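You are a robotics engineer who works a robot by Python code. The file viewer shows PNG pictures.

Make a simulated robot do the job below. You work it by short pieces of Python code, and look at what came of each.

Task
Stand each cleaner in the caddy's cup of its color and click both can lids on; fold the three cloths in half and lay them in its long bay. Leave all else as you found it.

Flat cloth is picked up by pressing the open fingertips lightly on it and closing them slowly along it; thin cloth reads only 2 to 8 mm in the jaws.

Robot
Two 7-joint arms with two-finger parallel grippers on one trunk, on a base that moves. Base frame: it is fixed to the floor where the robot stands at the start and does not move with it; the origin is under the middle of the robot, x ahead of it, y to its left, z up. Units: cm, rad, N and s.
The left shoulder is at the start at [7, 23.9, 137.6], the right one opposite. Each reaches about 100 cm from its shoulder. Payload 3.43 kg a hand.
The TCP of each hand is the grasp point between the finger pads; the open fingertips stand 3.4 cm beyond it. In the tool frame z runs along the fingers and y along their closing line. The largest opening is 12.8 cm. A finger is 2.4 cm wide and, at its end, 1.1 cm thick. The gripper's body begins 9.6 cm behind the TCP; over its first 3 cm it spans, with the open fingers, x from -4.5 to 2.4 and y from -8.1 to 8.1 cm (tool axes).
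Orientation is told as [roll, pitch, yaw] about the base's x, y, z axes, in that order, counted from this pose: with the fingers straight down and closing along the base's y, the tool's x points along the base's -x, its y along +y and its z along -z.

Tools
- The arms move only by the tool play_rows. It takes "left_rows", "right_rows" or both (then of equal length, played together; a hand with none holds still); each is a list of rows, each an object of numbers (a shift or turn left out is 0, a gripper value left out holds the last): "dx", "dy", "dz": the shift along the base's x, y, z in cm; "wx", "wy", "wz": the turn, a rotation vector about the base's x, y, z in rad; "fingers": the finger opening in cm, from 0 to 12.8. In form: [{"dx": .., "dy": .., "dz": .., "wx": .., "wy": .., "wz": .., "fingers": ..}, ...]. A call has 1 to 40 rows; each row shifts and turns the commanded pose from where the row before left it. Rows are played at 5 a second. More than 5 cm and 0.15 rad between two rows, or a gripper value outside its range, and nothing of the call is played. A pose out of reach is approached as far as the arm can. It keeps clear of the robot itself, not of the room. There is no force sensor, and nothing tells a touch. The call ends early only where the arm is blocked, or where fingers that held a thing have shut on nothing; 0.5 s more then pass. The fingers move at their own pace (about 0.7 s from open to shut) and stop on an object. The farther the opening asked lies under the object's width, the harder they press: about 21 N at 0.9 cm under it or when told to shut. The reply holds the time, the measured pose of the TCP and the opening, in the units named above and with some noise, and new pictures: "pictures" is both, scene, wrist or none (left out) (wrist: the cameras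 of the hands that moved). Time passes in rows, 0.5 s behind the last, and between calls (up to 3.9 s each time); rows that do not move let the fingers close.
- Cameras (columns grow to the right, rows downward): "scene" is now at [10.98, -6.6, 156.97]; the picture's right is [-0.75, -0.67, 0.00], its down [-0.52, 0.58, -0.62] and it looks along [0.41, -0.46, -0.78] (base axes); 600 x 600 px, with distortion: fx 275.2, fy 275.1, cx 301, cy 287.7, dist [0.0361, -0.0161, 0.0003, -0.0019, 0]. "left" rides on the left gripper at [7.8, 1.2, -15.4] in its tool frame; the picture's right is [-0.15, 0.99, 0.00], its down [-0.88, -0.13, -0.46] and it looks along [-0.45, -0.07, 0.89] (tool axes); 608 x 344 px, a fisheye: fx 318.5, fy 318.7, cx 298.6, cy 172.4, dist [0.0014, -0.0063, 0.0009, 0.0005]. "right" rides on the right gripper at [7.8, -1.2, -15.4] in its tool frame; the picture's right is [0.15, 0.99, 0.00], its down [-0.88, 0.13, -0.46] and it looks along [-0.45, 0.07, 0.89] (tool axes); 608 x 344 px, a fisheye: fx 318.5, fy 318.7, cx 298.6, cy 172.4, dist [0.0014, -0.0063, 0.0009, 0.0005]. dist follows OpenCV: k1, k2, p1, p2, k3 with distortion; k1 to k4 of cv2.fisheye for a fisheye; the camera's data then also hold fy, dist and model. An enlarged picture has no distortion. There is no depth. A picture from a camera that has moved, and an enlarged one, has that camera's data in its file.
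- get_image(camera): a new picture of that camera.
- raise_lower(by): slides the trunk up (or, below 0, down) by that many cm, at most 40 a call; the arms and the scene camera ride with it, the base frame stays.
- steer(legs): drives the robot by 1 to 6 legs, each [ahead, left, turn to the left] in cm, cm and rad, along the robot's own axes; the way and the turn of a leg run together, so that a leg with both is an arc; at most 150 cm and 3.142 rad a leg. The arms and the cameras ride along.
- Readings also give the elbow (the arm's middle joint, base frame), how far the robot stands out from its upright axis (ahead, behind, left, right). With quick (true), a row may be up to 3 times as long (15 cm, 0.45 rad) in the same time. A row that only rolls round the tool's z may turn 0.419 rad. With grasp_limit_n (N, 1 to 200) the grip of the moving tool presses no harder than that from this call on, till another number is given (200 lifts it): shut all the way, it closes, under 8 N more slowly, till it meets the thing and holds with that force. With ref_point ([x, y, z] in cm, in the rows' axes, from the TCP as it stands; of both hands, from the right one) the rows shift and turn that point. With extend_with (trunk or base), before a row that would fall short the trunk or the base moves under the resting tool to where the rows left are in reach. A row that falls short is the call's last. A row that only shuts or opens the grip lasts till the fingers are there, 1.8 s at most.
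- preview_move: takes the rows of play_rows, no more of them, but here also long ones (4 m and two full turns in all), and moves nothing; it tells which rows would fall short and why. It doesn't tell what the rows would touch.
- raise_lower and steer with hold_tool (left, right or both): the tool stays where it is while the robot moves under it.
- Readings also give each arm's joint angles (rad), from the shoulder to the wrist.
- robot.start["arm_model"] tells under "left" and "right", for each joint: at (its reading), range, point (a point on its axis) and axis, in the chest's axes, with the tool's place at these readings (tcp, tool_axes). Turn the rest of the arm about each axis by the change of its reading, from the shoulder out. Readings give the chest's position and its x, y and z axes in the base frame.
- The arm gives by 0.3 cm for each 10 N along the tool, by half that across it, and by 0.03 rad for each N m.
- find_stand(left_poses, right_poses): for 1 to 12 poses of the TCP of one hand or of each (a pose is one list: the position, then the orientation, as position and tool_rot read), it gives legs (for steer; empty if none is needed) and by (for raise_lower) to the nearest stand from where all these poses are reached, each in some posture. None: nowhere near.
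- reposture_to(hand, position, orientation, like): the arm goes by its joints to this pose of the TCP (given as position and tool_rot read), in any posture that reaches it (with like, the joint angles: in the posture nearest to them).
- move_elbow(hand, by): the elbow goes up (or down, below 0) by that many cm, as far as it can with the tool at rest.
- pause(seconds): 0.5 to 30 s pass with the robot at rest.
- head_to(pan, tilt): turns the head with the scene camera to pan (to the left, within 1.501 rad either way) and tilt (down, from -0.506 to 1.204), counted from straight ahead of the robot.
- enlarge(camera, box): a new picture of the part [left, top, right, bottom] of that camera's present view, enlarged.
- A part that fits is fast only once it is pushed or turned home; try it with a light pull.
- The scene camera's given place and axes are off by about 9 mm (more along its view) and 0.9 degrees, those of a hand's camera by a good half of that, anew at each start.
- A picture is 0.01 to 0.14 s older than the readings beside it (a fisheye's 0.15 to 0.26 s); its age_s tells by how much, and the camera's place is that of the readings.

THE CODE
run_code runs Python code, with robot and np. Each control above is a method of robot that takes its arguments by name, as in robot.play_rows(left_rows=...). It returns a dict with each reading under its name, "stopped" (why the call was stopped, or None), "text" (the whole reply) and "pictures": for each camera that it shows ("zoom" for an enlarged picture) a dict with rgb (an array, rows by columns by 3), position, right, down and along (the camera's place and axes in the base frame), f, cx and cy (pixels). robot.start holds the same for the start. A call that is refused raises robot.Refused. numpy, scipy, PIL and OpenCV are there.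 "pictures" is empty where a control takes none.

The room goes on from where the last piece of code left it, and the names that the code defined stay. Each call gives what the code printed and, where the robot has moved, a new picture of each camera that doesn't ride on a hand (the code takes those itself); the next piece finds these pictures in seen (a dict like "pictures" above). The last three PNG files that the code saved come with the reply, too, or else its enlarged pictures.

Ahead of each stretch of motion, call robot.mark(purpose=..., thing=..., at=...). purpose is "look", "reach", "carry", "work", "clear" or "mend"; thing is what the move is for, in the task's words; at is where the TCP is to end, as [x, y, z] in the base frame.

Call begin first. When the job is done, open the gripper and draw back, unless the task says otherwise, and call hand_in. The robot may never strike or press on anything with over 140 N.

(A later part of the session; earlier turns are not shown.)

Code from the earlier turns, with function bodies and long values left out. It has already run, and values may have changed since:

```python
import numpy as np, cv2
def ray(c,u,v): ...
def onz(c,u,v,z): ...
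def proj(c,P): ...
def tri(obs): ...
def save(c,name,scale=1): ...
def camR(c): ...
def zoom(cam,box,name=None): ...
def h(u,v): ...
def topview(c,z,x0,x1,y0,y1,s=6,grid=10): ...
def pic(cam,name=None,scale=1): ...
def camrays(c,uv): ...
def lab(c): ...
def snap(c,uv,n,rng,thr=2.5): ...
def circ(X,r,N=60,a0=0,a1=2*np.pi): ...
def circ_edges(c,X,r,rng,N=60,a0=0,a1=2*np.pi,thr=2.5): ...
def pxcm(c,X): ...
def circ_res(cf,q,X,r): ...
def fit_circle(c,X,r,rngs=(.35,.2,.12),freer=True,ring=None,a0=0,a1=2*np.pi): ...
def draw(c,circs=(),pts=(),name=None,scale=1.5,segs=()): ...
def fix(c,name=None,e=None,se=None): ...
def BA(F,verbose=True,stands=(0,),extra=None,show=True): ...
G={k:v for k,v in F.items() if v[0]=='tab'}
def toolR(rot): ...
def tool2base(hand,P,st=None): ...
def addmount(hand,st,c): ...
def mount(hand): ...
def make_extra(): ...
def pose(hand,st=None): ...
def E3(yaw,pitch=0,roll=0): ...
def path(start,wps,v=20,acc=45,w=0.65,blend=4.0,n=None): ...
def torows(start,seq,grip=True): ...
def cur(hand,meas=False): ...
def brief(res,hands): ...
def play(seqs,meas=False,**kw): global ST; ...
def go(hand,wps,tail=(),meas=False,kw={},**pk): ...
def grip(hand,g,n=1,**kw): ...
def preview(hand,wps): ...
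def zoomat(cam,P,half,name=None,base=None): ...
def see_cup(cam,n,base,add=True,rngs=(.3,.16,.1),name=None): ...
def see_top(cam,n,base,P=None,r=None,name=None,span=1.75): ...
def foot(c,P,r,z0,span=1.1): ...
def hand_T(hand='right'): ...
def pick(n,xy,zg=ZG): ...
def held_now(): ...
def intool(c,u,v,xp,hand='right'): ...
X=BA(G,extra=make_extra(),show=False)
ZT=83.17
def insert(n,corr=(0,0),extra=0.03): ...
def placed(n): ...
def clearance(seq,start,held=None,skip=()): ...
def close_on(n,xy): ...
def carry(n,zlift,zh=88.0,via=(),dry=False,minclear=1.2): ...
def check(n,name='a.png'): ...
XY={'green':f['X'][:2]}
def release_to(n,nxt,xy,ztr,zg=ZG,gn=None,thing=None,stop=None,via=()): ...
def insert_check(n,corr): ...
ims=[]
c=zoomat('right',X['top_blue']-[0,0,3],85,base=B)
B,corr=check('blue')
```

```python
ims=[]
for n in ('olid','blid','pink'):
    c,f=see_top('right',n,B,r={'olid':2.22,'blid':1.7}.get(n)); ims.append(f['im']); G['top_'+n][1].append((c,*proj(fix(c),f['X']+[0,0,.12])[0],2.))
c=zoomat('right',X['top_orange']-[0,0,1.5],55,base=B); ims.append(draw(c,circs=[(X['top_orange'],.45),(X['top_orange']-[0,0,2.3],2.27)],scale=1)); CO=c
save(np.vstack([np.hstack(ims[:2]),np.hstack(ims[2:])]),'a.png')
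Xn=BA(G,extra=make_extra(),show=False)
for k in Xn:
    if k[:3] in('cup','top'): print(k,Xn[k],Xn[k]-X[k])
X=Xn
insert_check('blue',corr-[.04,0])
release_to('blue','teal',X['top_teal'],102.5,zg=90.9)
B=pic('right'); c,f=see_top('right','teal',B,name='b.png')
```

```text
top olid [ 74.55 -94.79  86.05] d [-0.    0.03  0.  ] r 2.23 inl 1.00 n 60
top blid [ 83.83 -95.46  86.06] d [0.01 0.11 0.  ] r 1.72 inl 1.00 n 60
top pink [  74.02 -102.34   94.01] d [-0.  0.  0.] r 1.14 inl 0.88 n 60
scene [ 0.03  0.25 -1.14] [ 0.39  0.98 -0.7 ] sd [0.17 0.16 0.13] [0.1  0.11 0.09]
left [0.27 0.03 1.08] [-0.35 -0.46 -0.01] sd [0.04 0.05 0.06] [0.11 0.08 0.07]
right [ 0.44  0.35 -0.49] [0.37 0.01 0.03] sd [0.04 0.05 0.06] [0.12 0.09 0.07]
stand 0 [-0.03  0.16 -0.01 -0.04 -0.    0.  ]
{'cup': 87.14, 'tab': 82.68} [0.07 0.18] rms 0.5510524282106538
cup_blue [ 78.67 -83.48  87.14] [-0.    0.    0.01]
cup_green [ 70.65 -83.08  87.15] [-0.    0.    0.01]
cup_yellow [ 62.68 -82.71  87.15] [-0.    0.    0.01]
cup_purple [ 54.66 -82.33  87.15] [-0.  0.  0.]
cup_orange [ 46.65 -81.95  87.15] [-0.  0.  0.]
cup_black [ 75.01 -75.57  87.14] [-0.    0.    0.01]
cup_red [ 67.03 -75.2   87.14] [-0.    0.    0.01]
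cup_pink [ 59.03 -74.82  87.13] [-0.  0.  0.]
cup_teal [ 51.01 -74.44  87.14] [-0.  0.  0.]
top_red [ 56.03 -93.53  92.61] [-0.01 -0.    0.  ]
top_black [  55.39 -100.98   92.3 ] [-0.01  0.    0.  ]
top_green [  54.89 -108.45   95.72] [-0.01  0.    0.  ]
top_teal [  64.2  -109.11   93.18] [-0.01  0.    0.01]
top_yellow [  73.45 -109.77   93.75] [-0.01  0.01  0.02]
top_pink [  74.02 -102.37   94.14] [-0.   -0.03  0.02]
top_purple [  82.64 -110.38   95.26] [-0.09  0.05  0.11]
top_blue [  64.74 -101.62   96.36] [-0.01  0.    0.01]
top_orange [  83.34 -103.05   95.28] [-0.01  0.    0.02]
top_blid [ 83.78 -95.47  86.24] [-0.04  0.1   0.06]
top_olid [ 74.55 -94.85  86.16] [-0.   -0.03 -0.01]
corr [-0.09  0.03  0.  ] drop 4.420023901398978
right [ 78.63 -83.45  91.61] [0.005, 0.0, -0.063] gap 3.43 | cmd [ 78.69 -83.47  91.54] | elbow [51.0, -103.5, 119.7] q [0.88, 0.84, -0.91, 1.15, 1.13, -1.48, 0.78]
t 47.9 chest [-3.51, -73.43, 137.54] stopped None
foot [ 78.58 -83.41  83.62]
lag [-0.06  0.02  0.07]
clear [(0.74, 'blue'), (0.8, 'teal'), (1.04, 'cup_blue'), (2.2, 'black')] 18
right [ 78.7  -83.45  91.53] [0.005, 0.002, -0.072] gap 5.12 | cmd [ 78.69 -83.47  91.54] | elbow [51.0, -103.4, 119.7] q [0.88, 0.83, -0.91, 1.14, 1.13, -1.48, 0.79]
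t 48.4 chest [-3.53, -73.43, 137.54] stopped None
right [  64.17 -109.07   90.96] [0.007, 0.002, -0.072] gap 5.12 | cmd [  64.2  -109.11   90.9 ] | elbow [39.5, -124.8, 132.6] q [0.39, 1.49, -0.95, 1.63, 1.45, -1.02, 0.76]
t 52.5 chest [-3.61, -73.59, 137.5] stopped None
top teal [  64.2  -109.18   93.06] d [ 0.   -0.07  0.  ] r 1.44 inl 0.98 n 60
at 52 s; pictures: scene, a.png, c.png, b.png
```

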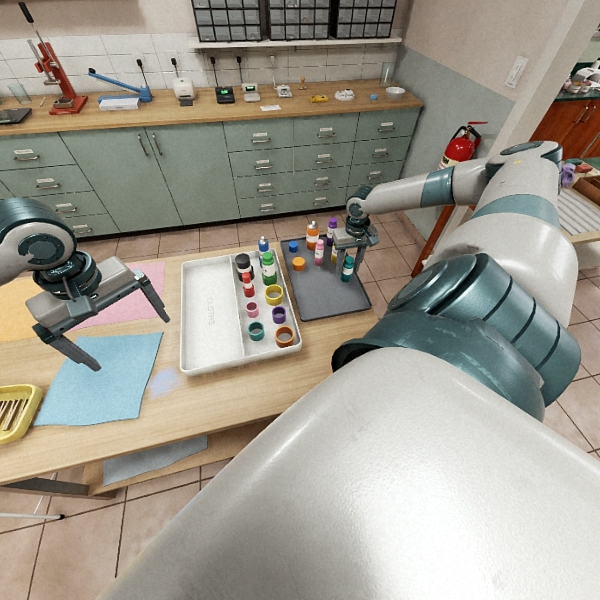

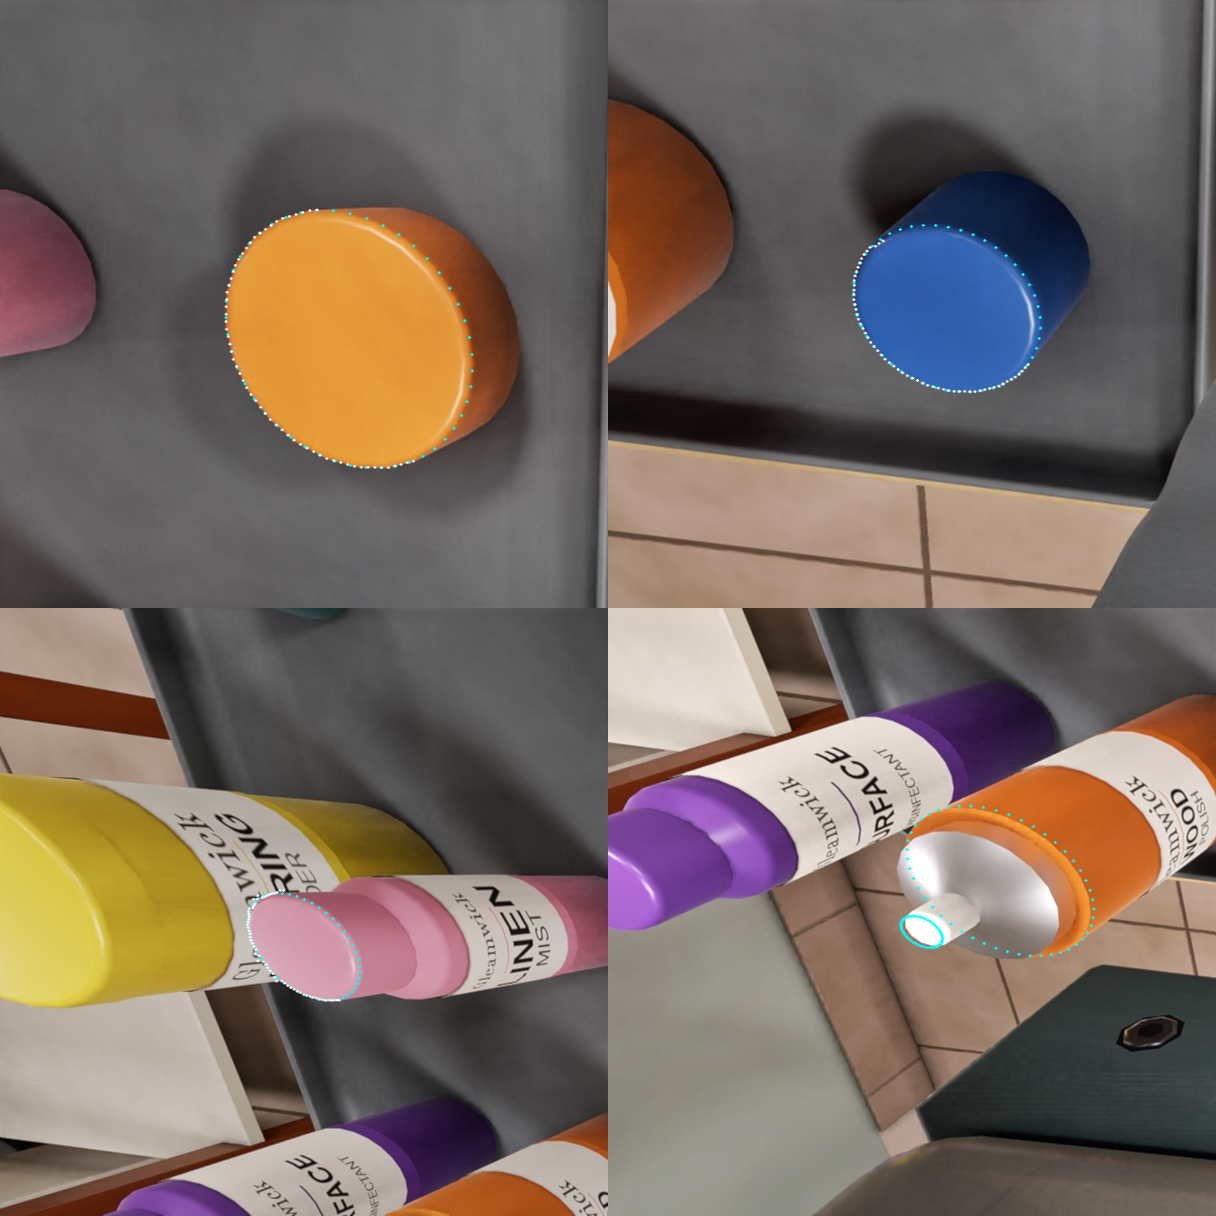

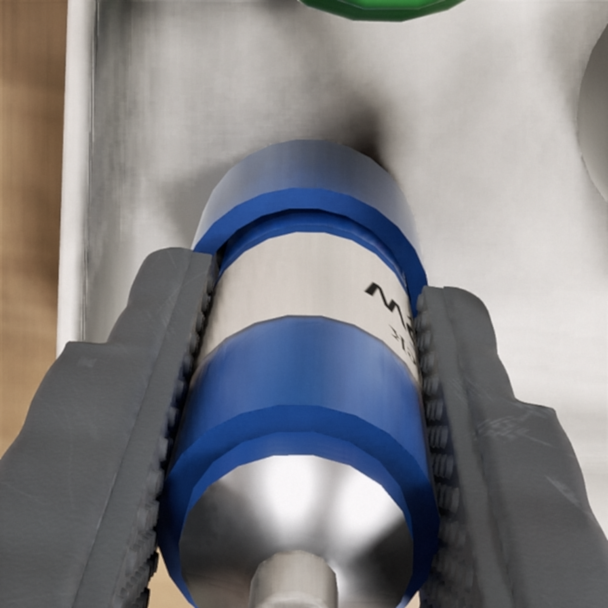

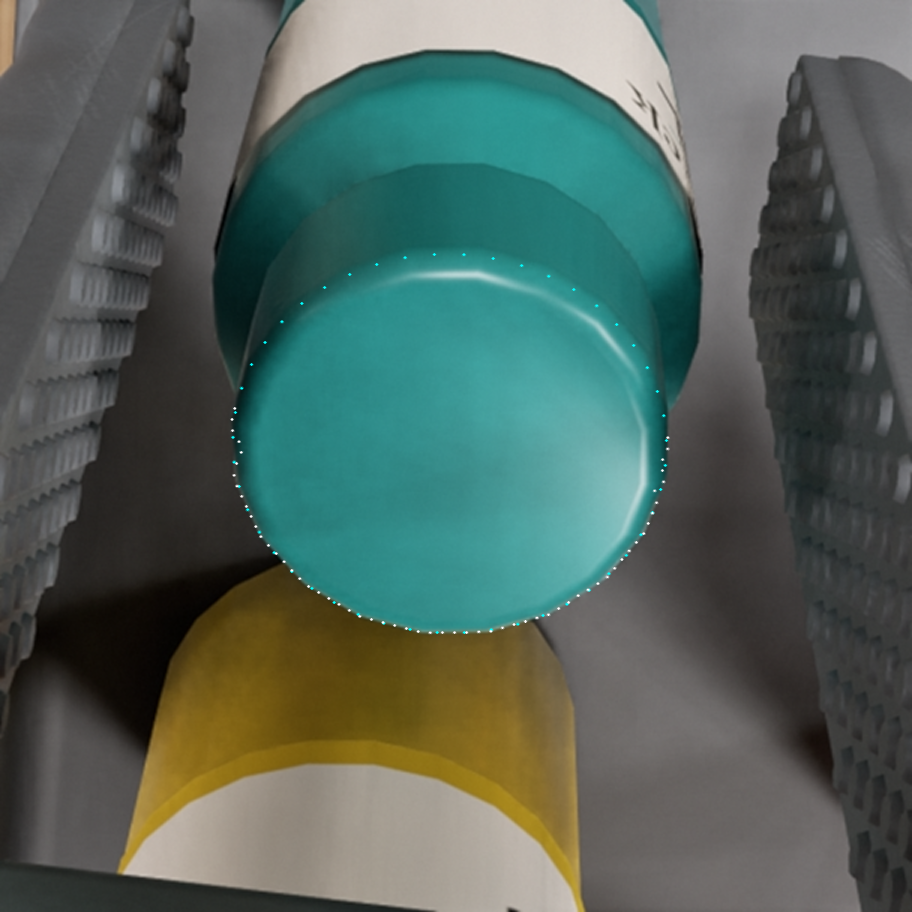

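```python
close_on('teal',[64.2,-109.13])
carry('teal',90.3)
B,corr=check('teal'); print(corr)
```

```text
right [  64.13 -109.09   90.95] [0.005, 0.002, -0.072] gap 3.6 | cmd [  64.2  -109.11   90.9 ] | elbow [39.5, -124.8, 132.6] q [0.4, 1.49, -0.95, 1.63, 1.45, -1.02, 0.76]
t 53.0 chest [-3.63, -73.59, 137.51] stopped None
foot in hand [ 0.09 -0.07 -7.78]
clear [(3.16, 'cup_purple'), (3.77, 'cup_orange'), (4.37, 'cup_pink'), (4.46, 'cup_yellow')] 15
right [ 50.94 -74.39  95.84] [0.007, 0.002, -0.071] gap 3.6 | cmd [ 50.93 -74.41  95.73] | elbow [47.5, -108.2, 117.2] q [0.7, 0.92, -0.98, 2.13, 1.07, -1.68, 1.64]
t 56.5 chest [-3.6, -73.45, 137.53] stopped None
foot [ 51.01 -74.36  88.06] [-0.0, -0.002, 1.0] cup [ 51.01 -74.44  87.14]
cup seen [ 0.01 -0.06  0.  ] 1.0 foot seen [-0.01 -0.01 -0.  ] 1.0
[ 0.02 -0.05]
at 56 s; pictures: scene, a.png
```

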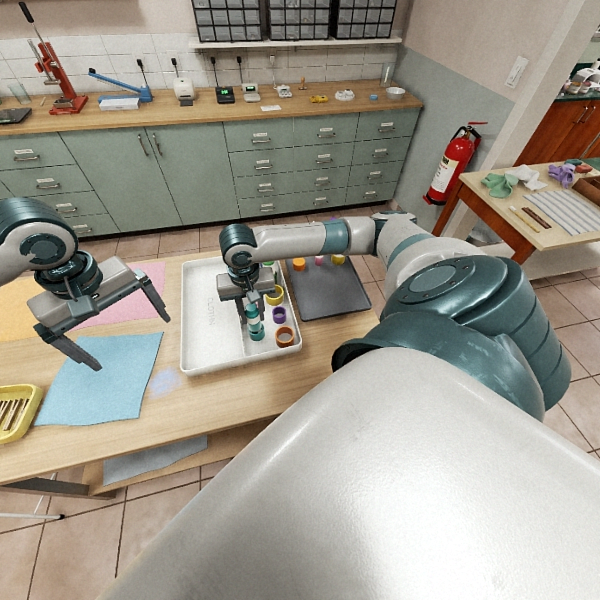

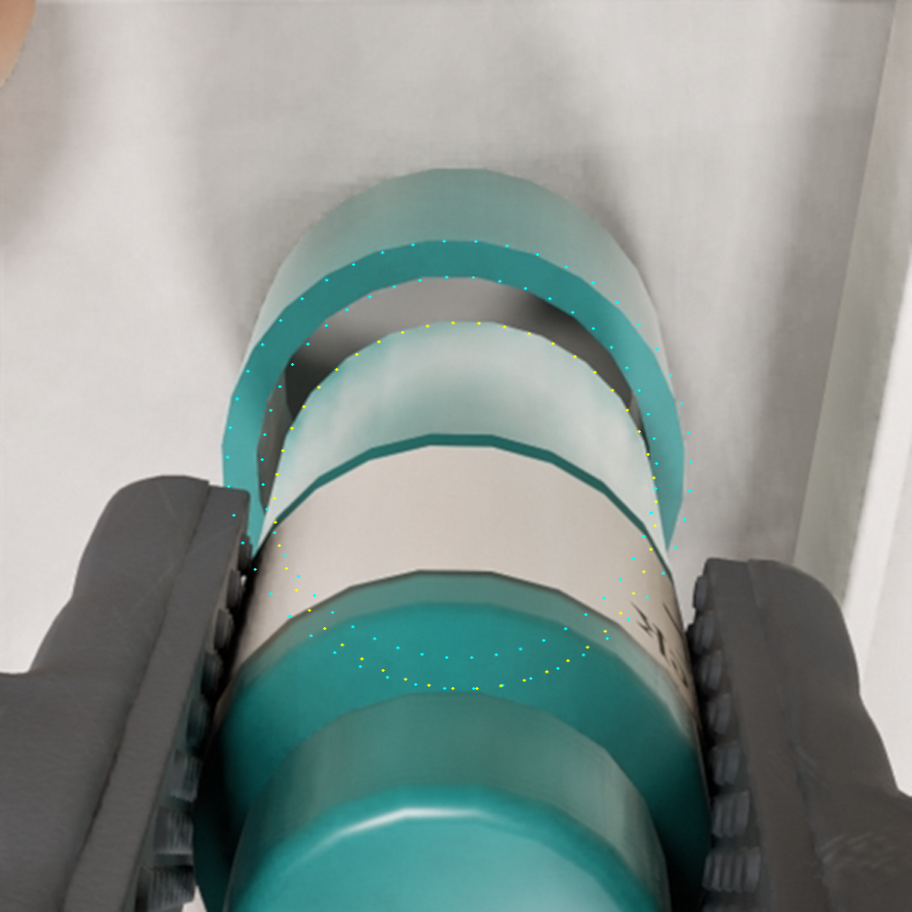

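```python
def insert_check(n,corr):
    insert(n,corr=np.array(corr)+[.04,0])
    p,R=pose('right'); dp=p-cur('right')[0]; print('lag',dp)
    zoomat('right',X['cup_'+n],75,name='c.png')
    assert abs(dp[2])<.2
insert_check('teal',corr)
release_to('teal','pink',X['top_pink'],100.5)
B=pic('right','r.png',2); c,f=see_top('right','pink',B,name='b.png'); XY['pink']=f['X'][:2]
c,f=see_top('right','yellow',B,r=2.5); XY['yellow']=f['X'][:2]
```

```text
corr [ 0.06 -0.13  0.  ] drop 4.510307255363373
right [ 50.95 -74.56  91.29] [-0.003, -0.003, -0.063] gap 3.6 | cmd [ 51.   -74.52  91.33] | elbow [46.7, -108.2, 115.8] q [0.65, 0.9, -1.04, 2.06, 0.99, -1.61, 1.6]
t 58.0 chest [-3.61, -73.43, 137.53] stopped None
foot [ 51.06 -74.61  83.51]
lag [-0.05 -0.04 -0.04]
clear [(0.72, 'teal'), (0.77, 'pink'), (0.82, 'cup_teal'), (1.03, 'yellow')] 18
right [ 51.   -74.57  91.28] [-0.003, -0.002, -0.061] gap 5.4 | cmd [ 51.   -74.52  91.33] | elbow [46.7, -108.2, 115.8] q [0.65, 0.9, -1.04, 2.06, 1.0, -1.61, 1.6]
t 58.5 chest [-3.62, -73.43, 137.53] stopped None
right [  73.9  -102.39   91.15] [-0.002, -0.005, -0.07] gap 4.49 | cmd [  74.02 -102.37   91.2 ] | elbow [44.7, -117.7, 124.5] q [0.63, 1.2, -0.87, 1.34, 1.31, -1.31, 0.66]
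t 62.7 chest [-3.57, -73.54, 137.54] stopped None
top pink [  74.04 -102.33   94.02] d [0.02 0.05 0.  ] r 1.13 inl 1.00 n 60
top yellow [  73.43 -109.77   93.63] d [-0.02  0.01  0.  ] r 2.51 inl 1.00 n 60
at 63 s; pictures: scene, c.png, r.png, b.png
```

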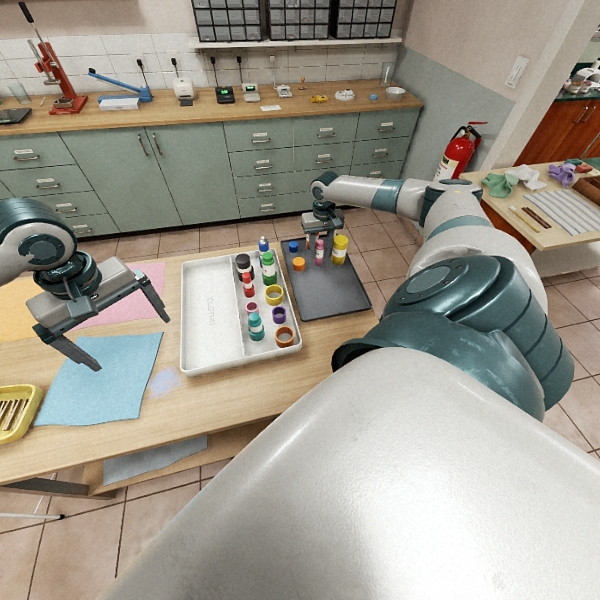

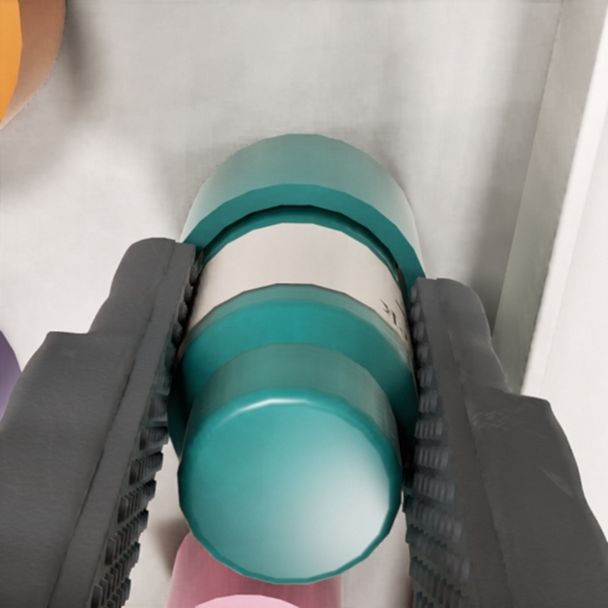

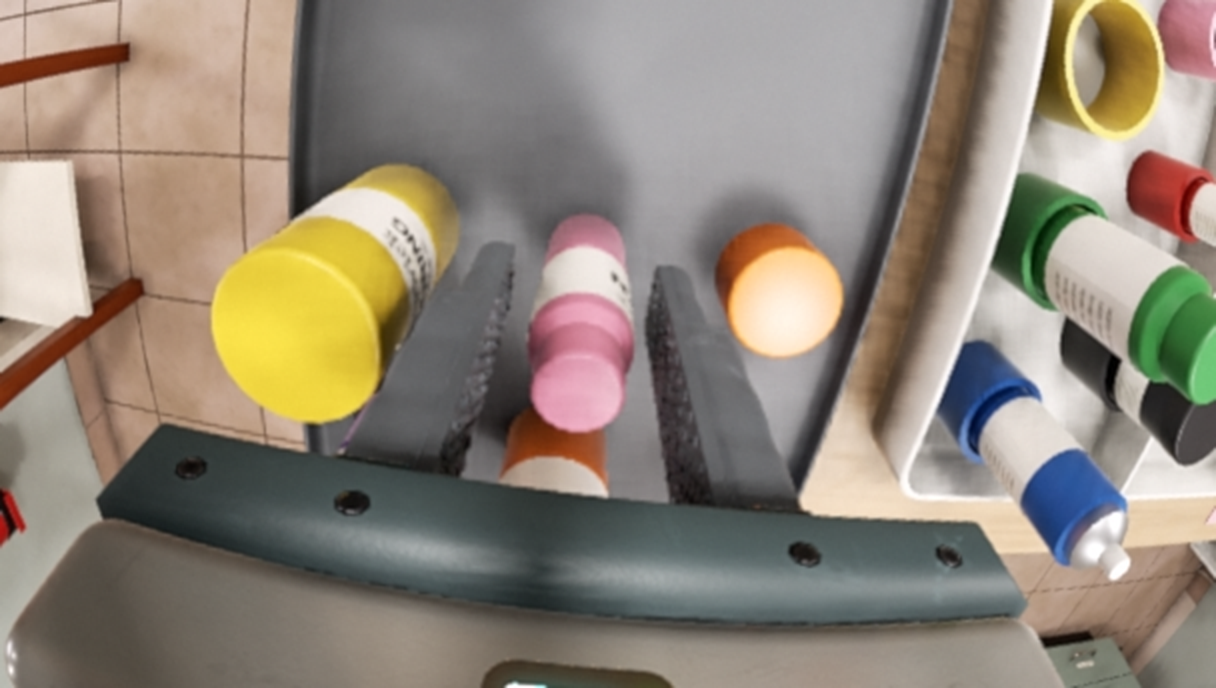

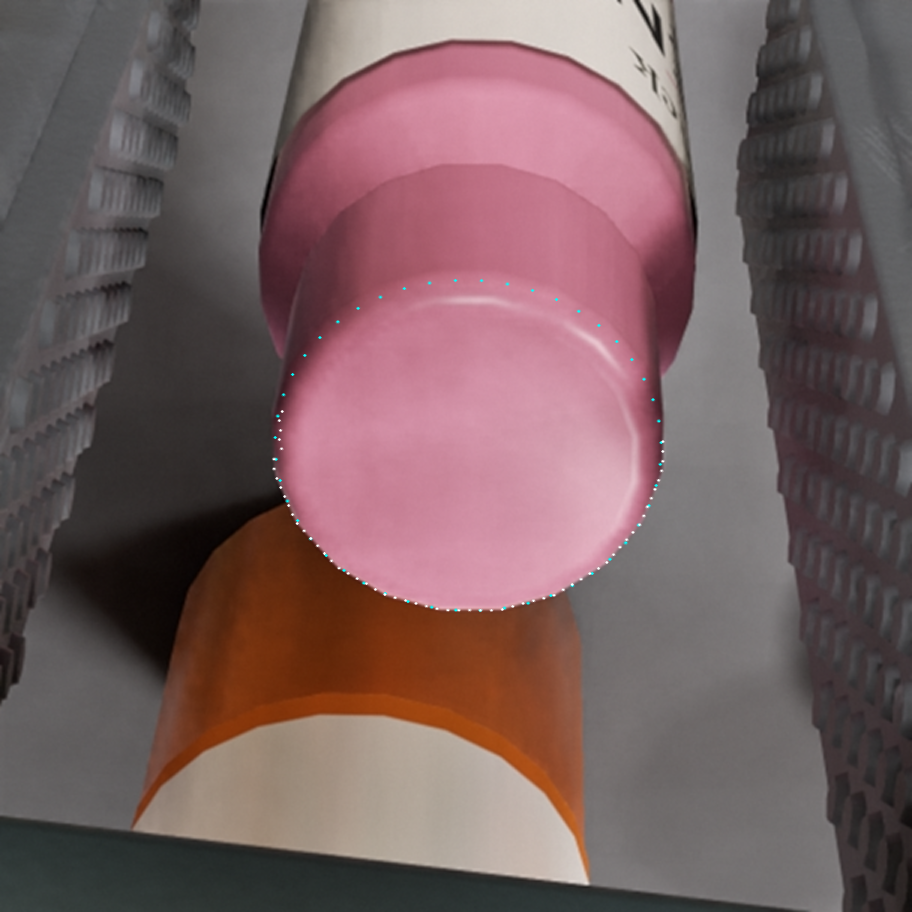

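```python
close_on('pink',[74.03,-102.34])
carry('pink',90.3)
B,corr=check('pink'); print(corr)
```

```text
right [  73.97 -102.4    91.15] [-0.002, -0.003, -0.07] gap 2.81 | cmd [  74.02 -102.37   91.2 ] | elbow [44.7, -117.7, 124.5] q [0.63, 1.2, -0.87, 1.33, 1.31, -1.31, 0.66]
t 63.2 chest [-3.56, -73.54, 137.54] stopped None
foot in hand [ 0.03  0.08 -7.98]
clear [(1.83, 'yellow'), (1.87, 'green'), (3.16, 'cup_yellow'), (3.18, 'olid')] 13
right [ 58.9  -74.82  95.97] [-0.002, -0.003, -0.07] gap 2.81 | cmd [ 59.   -74.84  96.03] | elbow [48.9, -107.3, 118.7] q [0.78, 0.92, -0.97, 1.91, 1.11, -1.65, 1.44]
t 66.4 chest [-3.58, -73.44, 137.53] stopped None
foot [ 58.96 -74.82  87.99] [-0.0, 0.0, 1.0] cup [ 59.03 -74.82  87.13]
cup seen [-0.03 -0.01  0.  ] 0.9830508474576272 foot seen [ 0.01 -0.01 -0.  ] 1.0
[-0.04 -0.01]
at 66 s; pictures: scene, a.png
```

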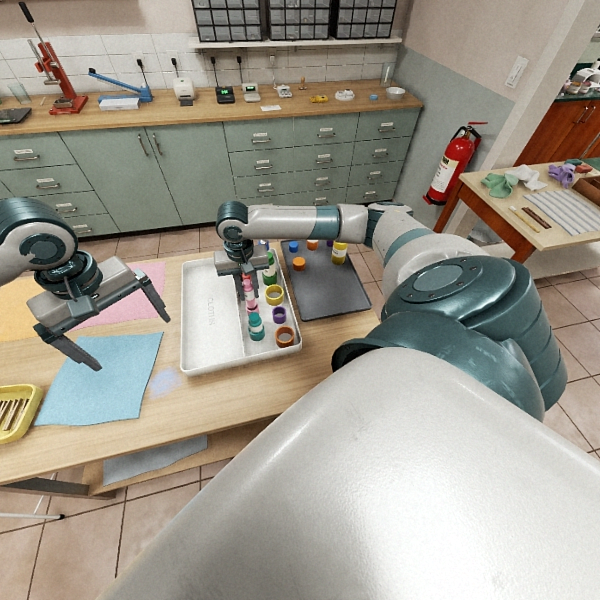

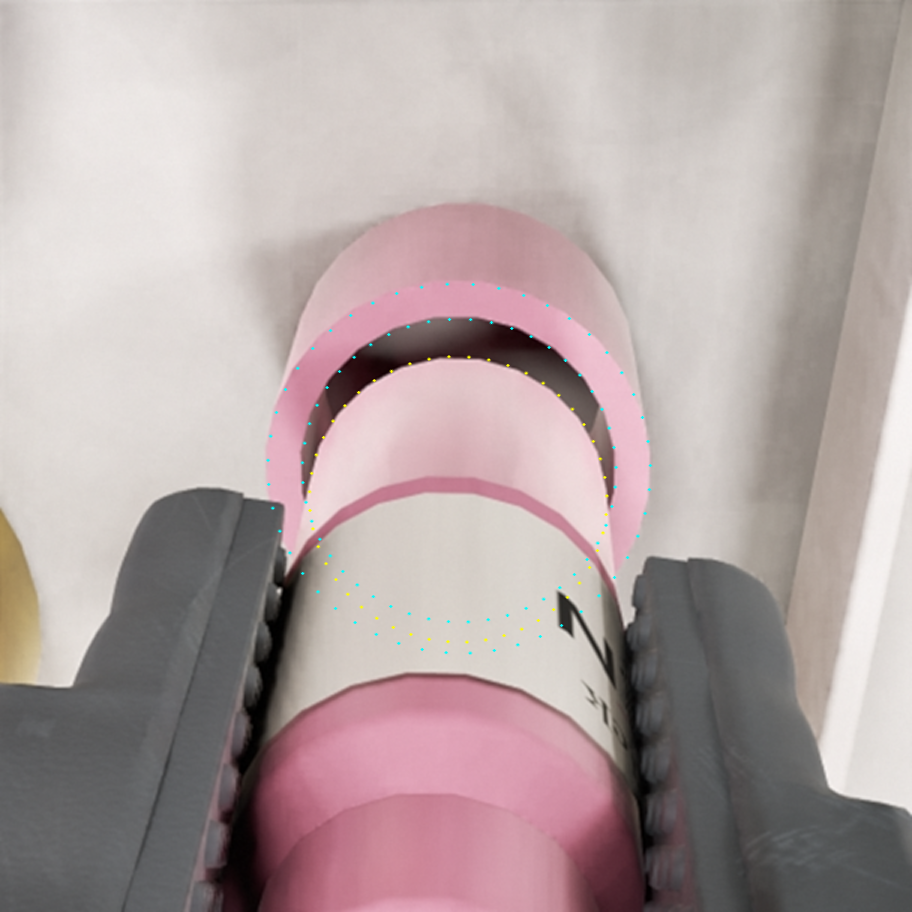

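```python
insert_check('pink',corr)
release_to('pink','yellow',XY['yellow'],101)
B=pic('right'); c,f=see_top('right','yellow',B,r=2.5,name='b.png')
```

```text
corr [ 0.07 -0.01  0.  ] drop 4.440112013077198
right [ 59.02 -74.83  91.49] [-0.002, -0.003, -0.07] gap 2.81 | cmd [ 58.97 -74.83  91.53] | elbow [48.0, -107.0, 116.9] q [0.72, 0.89, -1.0, 1.84, 1.05, -1.57, 1.41]
t 67.8 chest [-3.58, -73.42, 137.53] stopped None
foot [ 59.08 -74.83  83.51]
lag [ 0.05  0.   -0.04]
clear [(0.78, 'pink'), (0.79, 'yellow'), (1.03, 'cup_pink'), (2.41, 'cup_yellow')] 19
right [ 59.02 -74.81  91.52] [-0.002, -0.002, -0.068] gap 4.52 | cmd [ 58.97 -74.83  91.53] | elbow [48.0, -107.0, 116.9] q [0.72, 0.89, -1.0, 1.84, 1.05, -1.57, 1.41]
t 68.5 chest [-3.59, -73.43, 137.53] stopped None
right [  73.53 -109.76   91.18] [0.002, -0.002, -0.066] gap 6.72 | cmd [  73.43 -109.77   91.2 ] | elbow [43.0, -120.4, 126.5] q [0.56, 1.29, -0.85, 1.26, 1.42, -1.24, 0.51]
t 73.3 chest [-3.57, -73.57, 137.46] stopped None
top yellow [  73.55 -109.74   93.63] d [0.11 0.03 0.  ] r 2.51 inl 1.00 n 60
at 73 s; pictures: scene, c.png, b.png
```

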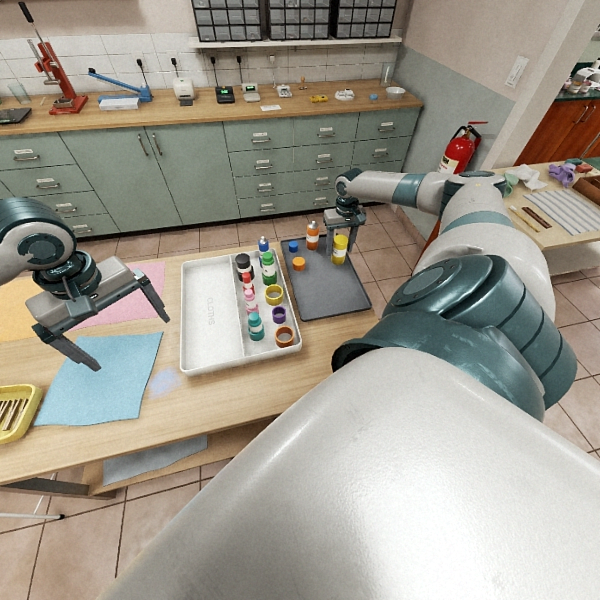

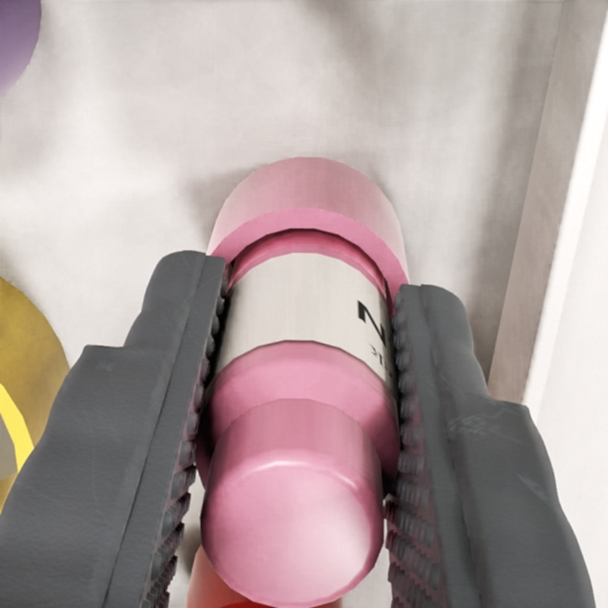

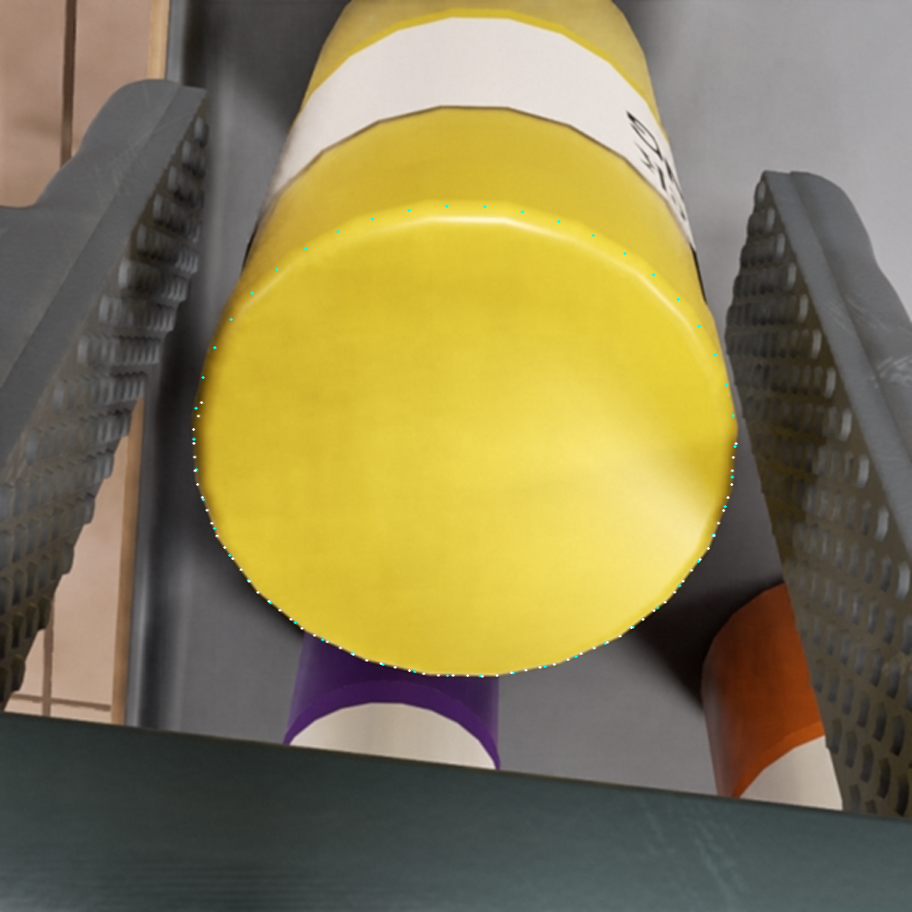

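```python
close_on('yellow',[73.52,-109.75])
carry('yellow',90.3)
B,corr=check('yellow'); print(corr)
```

```text
right [  73.5  -109.75   91.21] [0.002, 0.0, -0.066] gap 5.01 | cmd [  73.43 -109.77   91.2 ] | elbow [43.0, -120.4, 126.5] q [0.56, 1.29, -0.85, 1.26, 1.42, -1.24, 0.51]
t 73.8 chest [-3.57, -73.58, 137.46] stopped None
foot in hand [ 0.02 -0.01 -8.04]
clear [(2.63, 'green'), (3.09, 'cup_green'), (3.44, 'cup_purple'), (3.5, 'pink')] 13
right [ 62.7  -82.64  96.02] [0.002, 0.0, -0.066] gap 5.01 | cmd [ 62.66 -82.7   96.03] | elbow [47.2, -113.0, 121.8] q [0.74, 1.07, -0.93, 1.85, 1.18, -1.55, 1.27]
t 76.9 chest [-3.56, -73.49, 137.49] stopped None
foot [ 62.72 -82.63  87.98] [0.0, 0.0, 1.0] cup [ 62.68 -82.71  87.15]
cup seen [-0.02  0.02  0.  ] 1.0 foot seen [-0.01 -0.05 -0.  ] 1.0
[-0.    0.07]
at 77 s; pictures: scene, a.png
```

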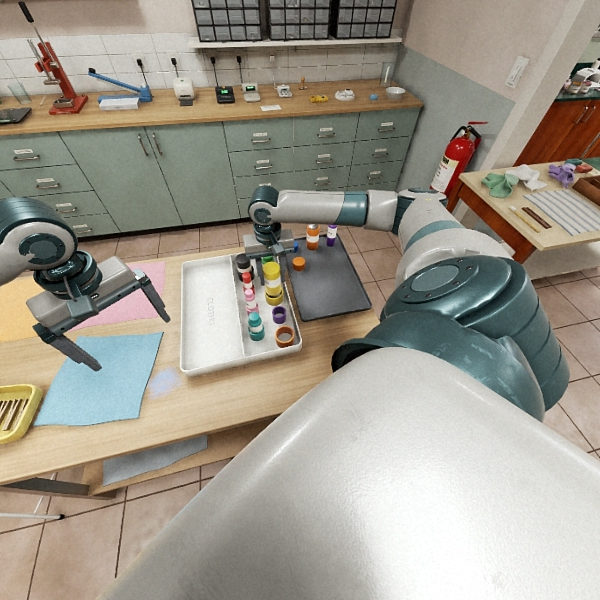

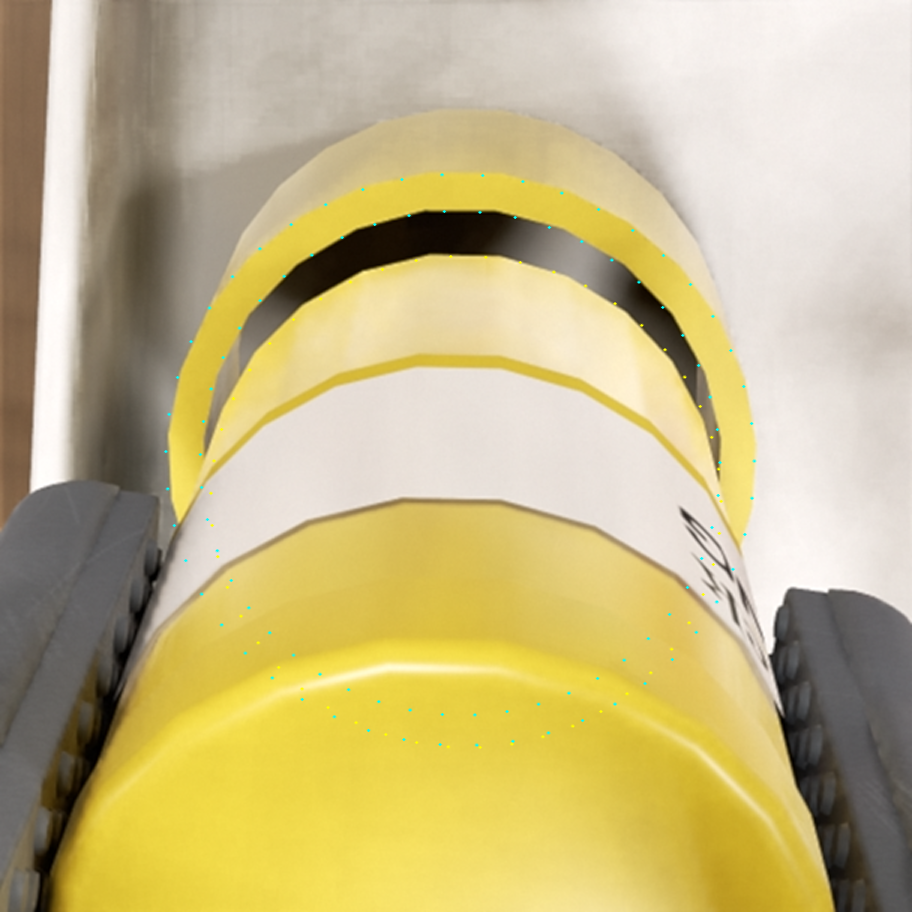

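```python
insert_check('yellow',corr)
release_to('yellow','purple',[82.68,-110.4],101.8)
B=pic('right','r.png',2); c,f=see_top('right','purple',B,name='b.png'); XY['purple']=f['X'][:2]
```

```text
corr [-0.   -0.01  0.  ] drop 4.430020665316278
right [ 62.73 -82.67  91.61] [0.002, 0.0, -0.066] gap 5.01 | cmd [ 62.7  -82.65  91.59] | elbow [46.7, -112.4, 120.0] q [0.68, 1.04, -0.96, 1.79, 1.13, -1.48, 1.24]
t 78.3 chest [-3.56, -73.48, 137.49] stopped None
foot [ 62.75 -82.66  83.57]
lag [ 0.03 -0.02  0.02]
clear [(0.74, 'yellow'), (0.78, 'purple'), (1.03, 'orange'), (1.08, 'cup_yellow')] 18
right [ 62.77 -82.63  91.58] [-0.007, 0.004, -0.066] gap 6.61 | cmd [ 62.7  -82.65  91.59] | elbow [46.8, -112.2, 119.9] q [0.69, 1.03, -0.96, 1.78, 1.13, -1.48, 1.24]
t 78.8 chest [-3.58, -73.45, 137.49] stopped None
right [  82.72 -110.36   91.14] [-0.003, 0.0, -0.07] gap 5.11 | cmd [  82.68 -110.4    91.2 ] | elbow [49.3, -110.41, 122.99] q [0.85, 1.02, -0.81, 0.68, 1.25, -1.36, 0.17]
t 83.0 chest [-3.53, -73.53, 137.62] stopped None
top purple [  82.61 -110.48   95.14] d [-0.03 -0.1   0.  ] r 1.28 inl 0.98 n 60
at 83 s; pictures: scene, c.png, r.png, b.png
```

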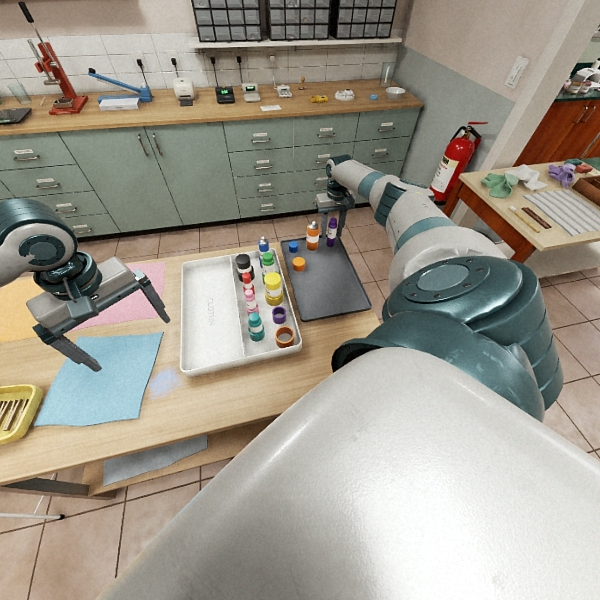

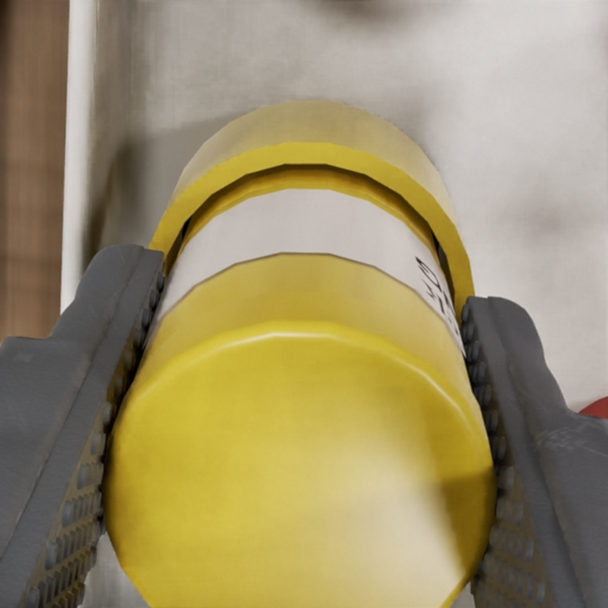

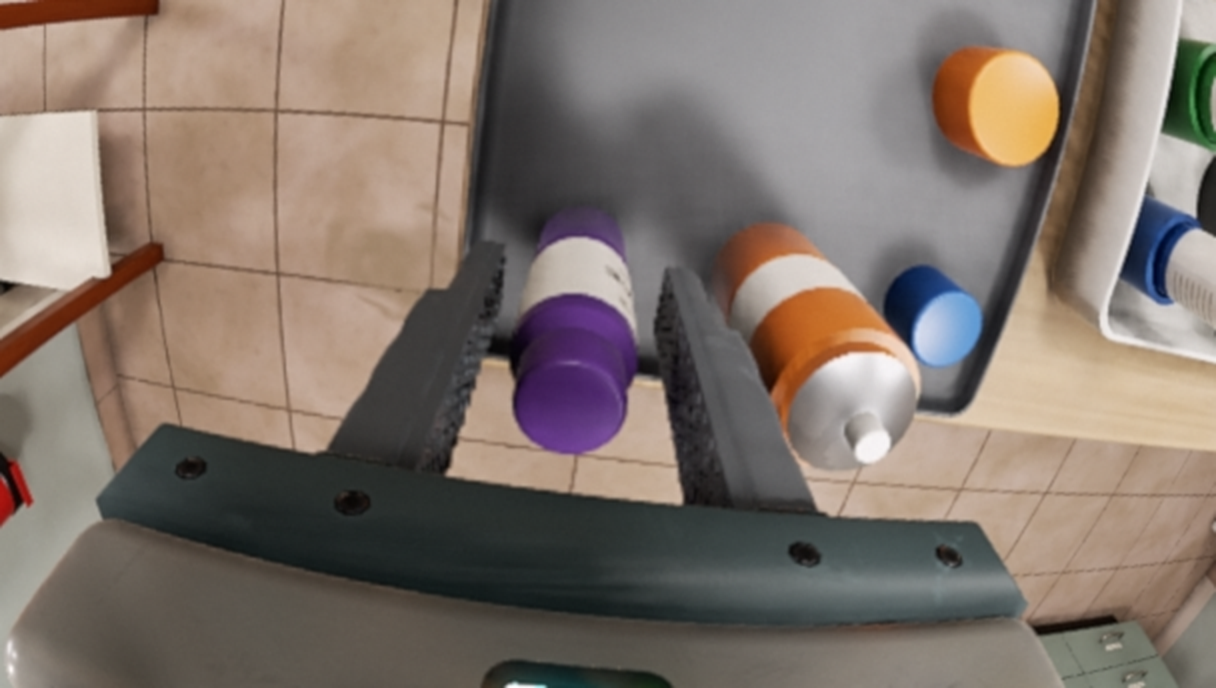

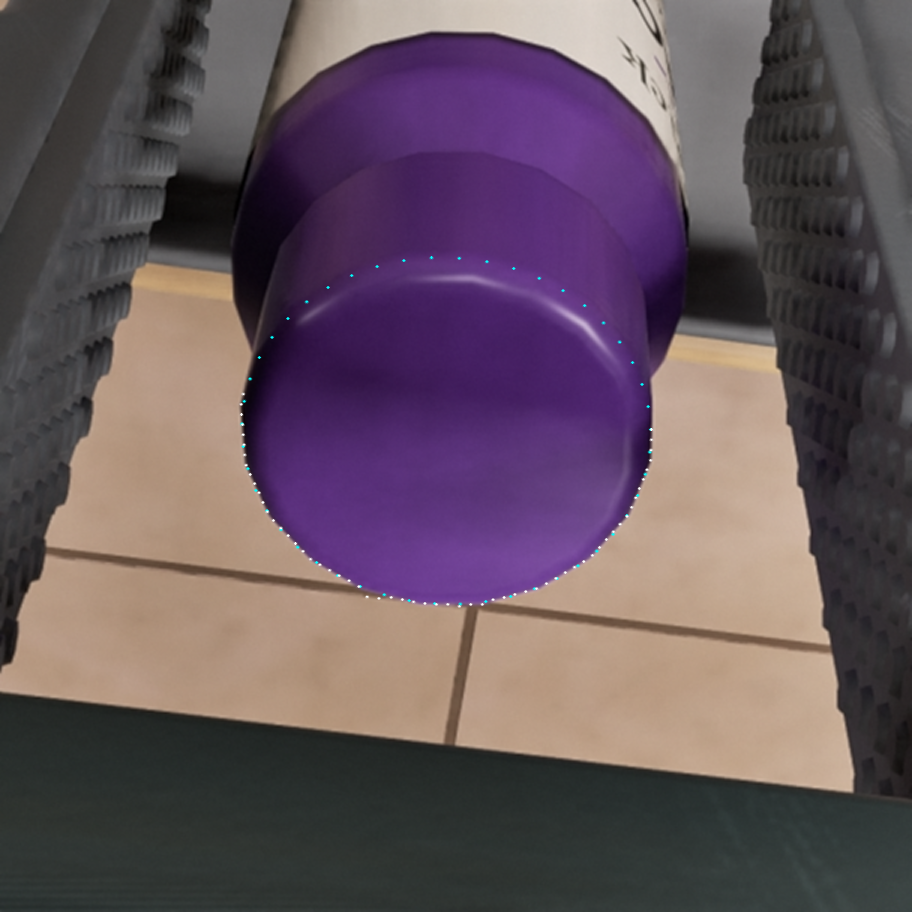

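```python
CO2=zoomat('right',X['top_orange']-[0,0,1.8],60,base=B)
draw(CO2,circs=[(X['top_orange'],.45),(X['top_orange']-[0,0,2.3],2.27)],name='b.png')
close_on('purple',[82.64,-110.44])
carry('purple',90.3,via=[(74,-107,90.3),(56,-91,90.3)])
B,corr=check('purple'); print(corr)
```

```text
right [  82.76 -110.4    91.17] [-0.003, 0.002, -0.07] gap 3.23 | cmd [  82.68 -110.4    91.2 ] | elbow [49.4, -110.3, 123.1] q [0.85, 1.01, -0.81, 0.67, 1.25, -1.36, 0.16]
t 83.7 chest [-3.54, -73.54, 137.61] stopped None
foot in hand [-0.1  -0.02 -8.  ]
clear [(1.81, 'orange'), (3.36, 'cup_yellow'), (3.59, 'yellow'), (3.78, 'cup_orange')] 16
right [ 54.78 -82.3   96.03] [-0.003, 0.002, -0.07] gap 3.23 | cmd [ 54.76 -82.33  96.03] | elbow [45.7, -114.9, 121.5] q [0.65, 1.11, -0.93, 2.09, 1.14, -1.57, 1.47]
t 87.3 chest [-3.6, -73.5, 137.44] stopped None
foot [ 54.66 -82.32  88.03] [0.0, -0.0, 1.0] cup [ 54.66 -82.33  87.15]
cup seen [ 0.04 -0.02  0.  ] 1.0 foot seen [ 0.05  0.17 -0.  ] 0.7843137254901961
[-0.01 -0.19]
at 87 s; pictures: scene, b.png, a.png
```

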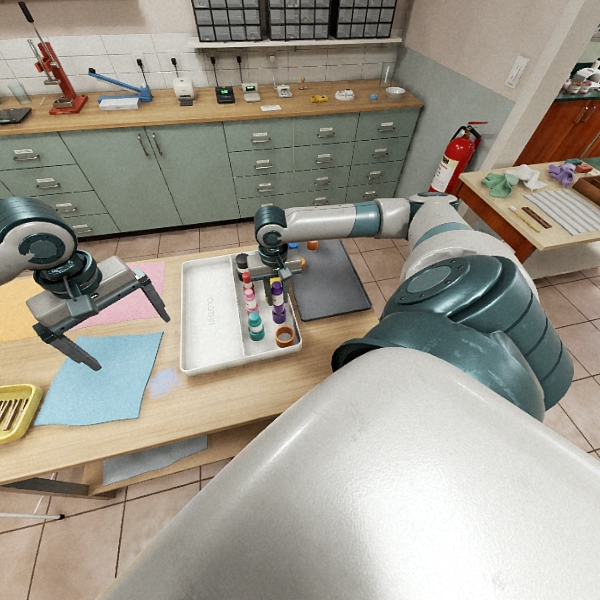

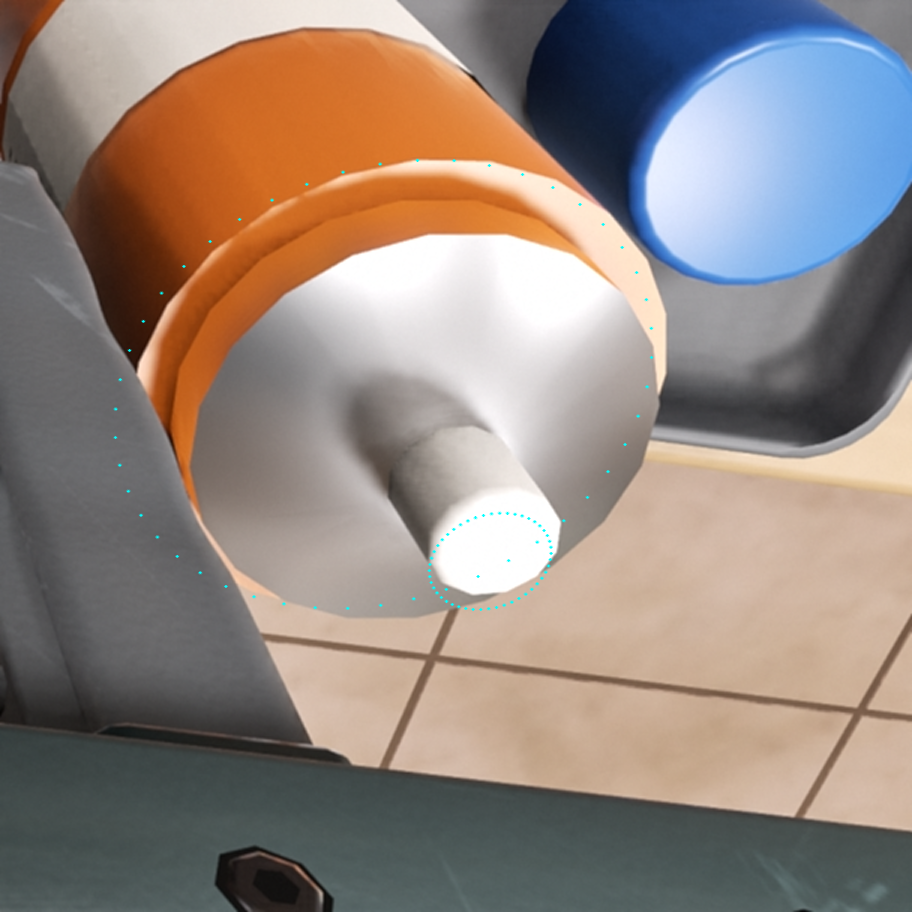

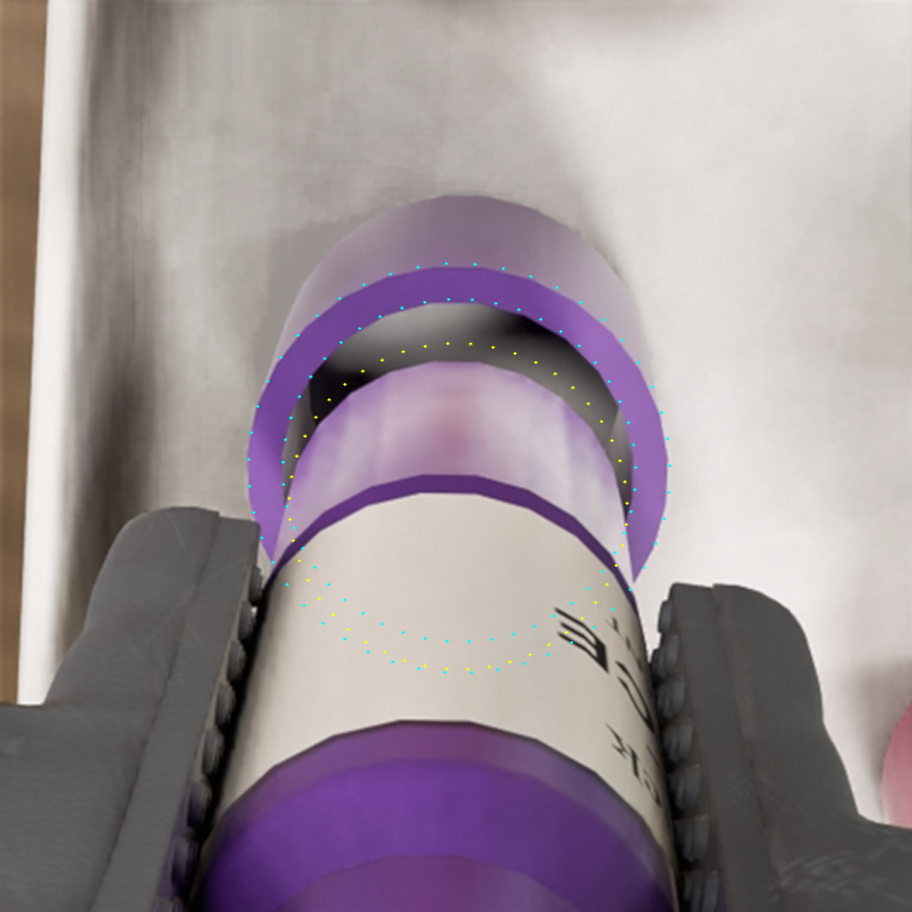

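```python
insert_check('purple',[-.15,-.02])
release_to('purple','orange',[83.27,-103.0],102)
B=pic('right'); c=zoomat('right',X['top_orange']-[0,0,3],95,base=B); ORANGE_PRE=c
Po=np.array([83.27,-103.0,X['top_orange'][2]])
draw(c,circs=[(Po,.45),(Po-[0,0,2.3],2.25),(np.r_[Po[:2],ZT+.27],2.23)],name='b.png');None
```

```text
corr [-0.12 -0.03  0.  ] drop 4.479948982050048
right [ 54.69 -82.28  91.56] [-0.003, 0.002, -0.07] gap 3.23 | cmd [ 54.66 -82.33  91.55] | elbow [45.0, -114.5, 119.6] q [0.59, 1.08, -0.96, 2.03, 1.06, -1.49, 1.44]
t 88.8 chest [-3.61, -73.48, 137.44] stopped None
foot [ 54.57 -82.3   83.56]
lag [0.03 0.05 0.01]
clear [(0.75, 'orange'), (0.77, 'purple'), (1.06, 'cup_purple'), (2.21, 'blid')] 19
right [ 54.67 -82.33  91.6 ] [-0.004, 0.002, -0.068] gap 4.93 | cmd [ 54.66 -82.33  91.55] | elbow [45.0, -114.6, 119.7] q [0.59, 1.08, -0.96, 2.03, 1.07, -1.49, 1.44]
t 89.6 chest [-3.61, -73.48, 137.44] stopped None
right [  83.3  -103.06   91.21] [-0.004, 0.003, -0.068] gap 6.13 | cmd [  83.27 -103.     91.2 ] | elbow [50.2, -108.3, 122.4] q [0.88, 0.96, -0.87, 0.78, 1.23, -1.39, 0.32]
t 94.5 chest [-3.52, -73.5, 137.5] stopped None
at 94 s; pictures: scene, c.png, b.png
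```

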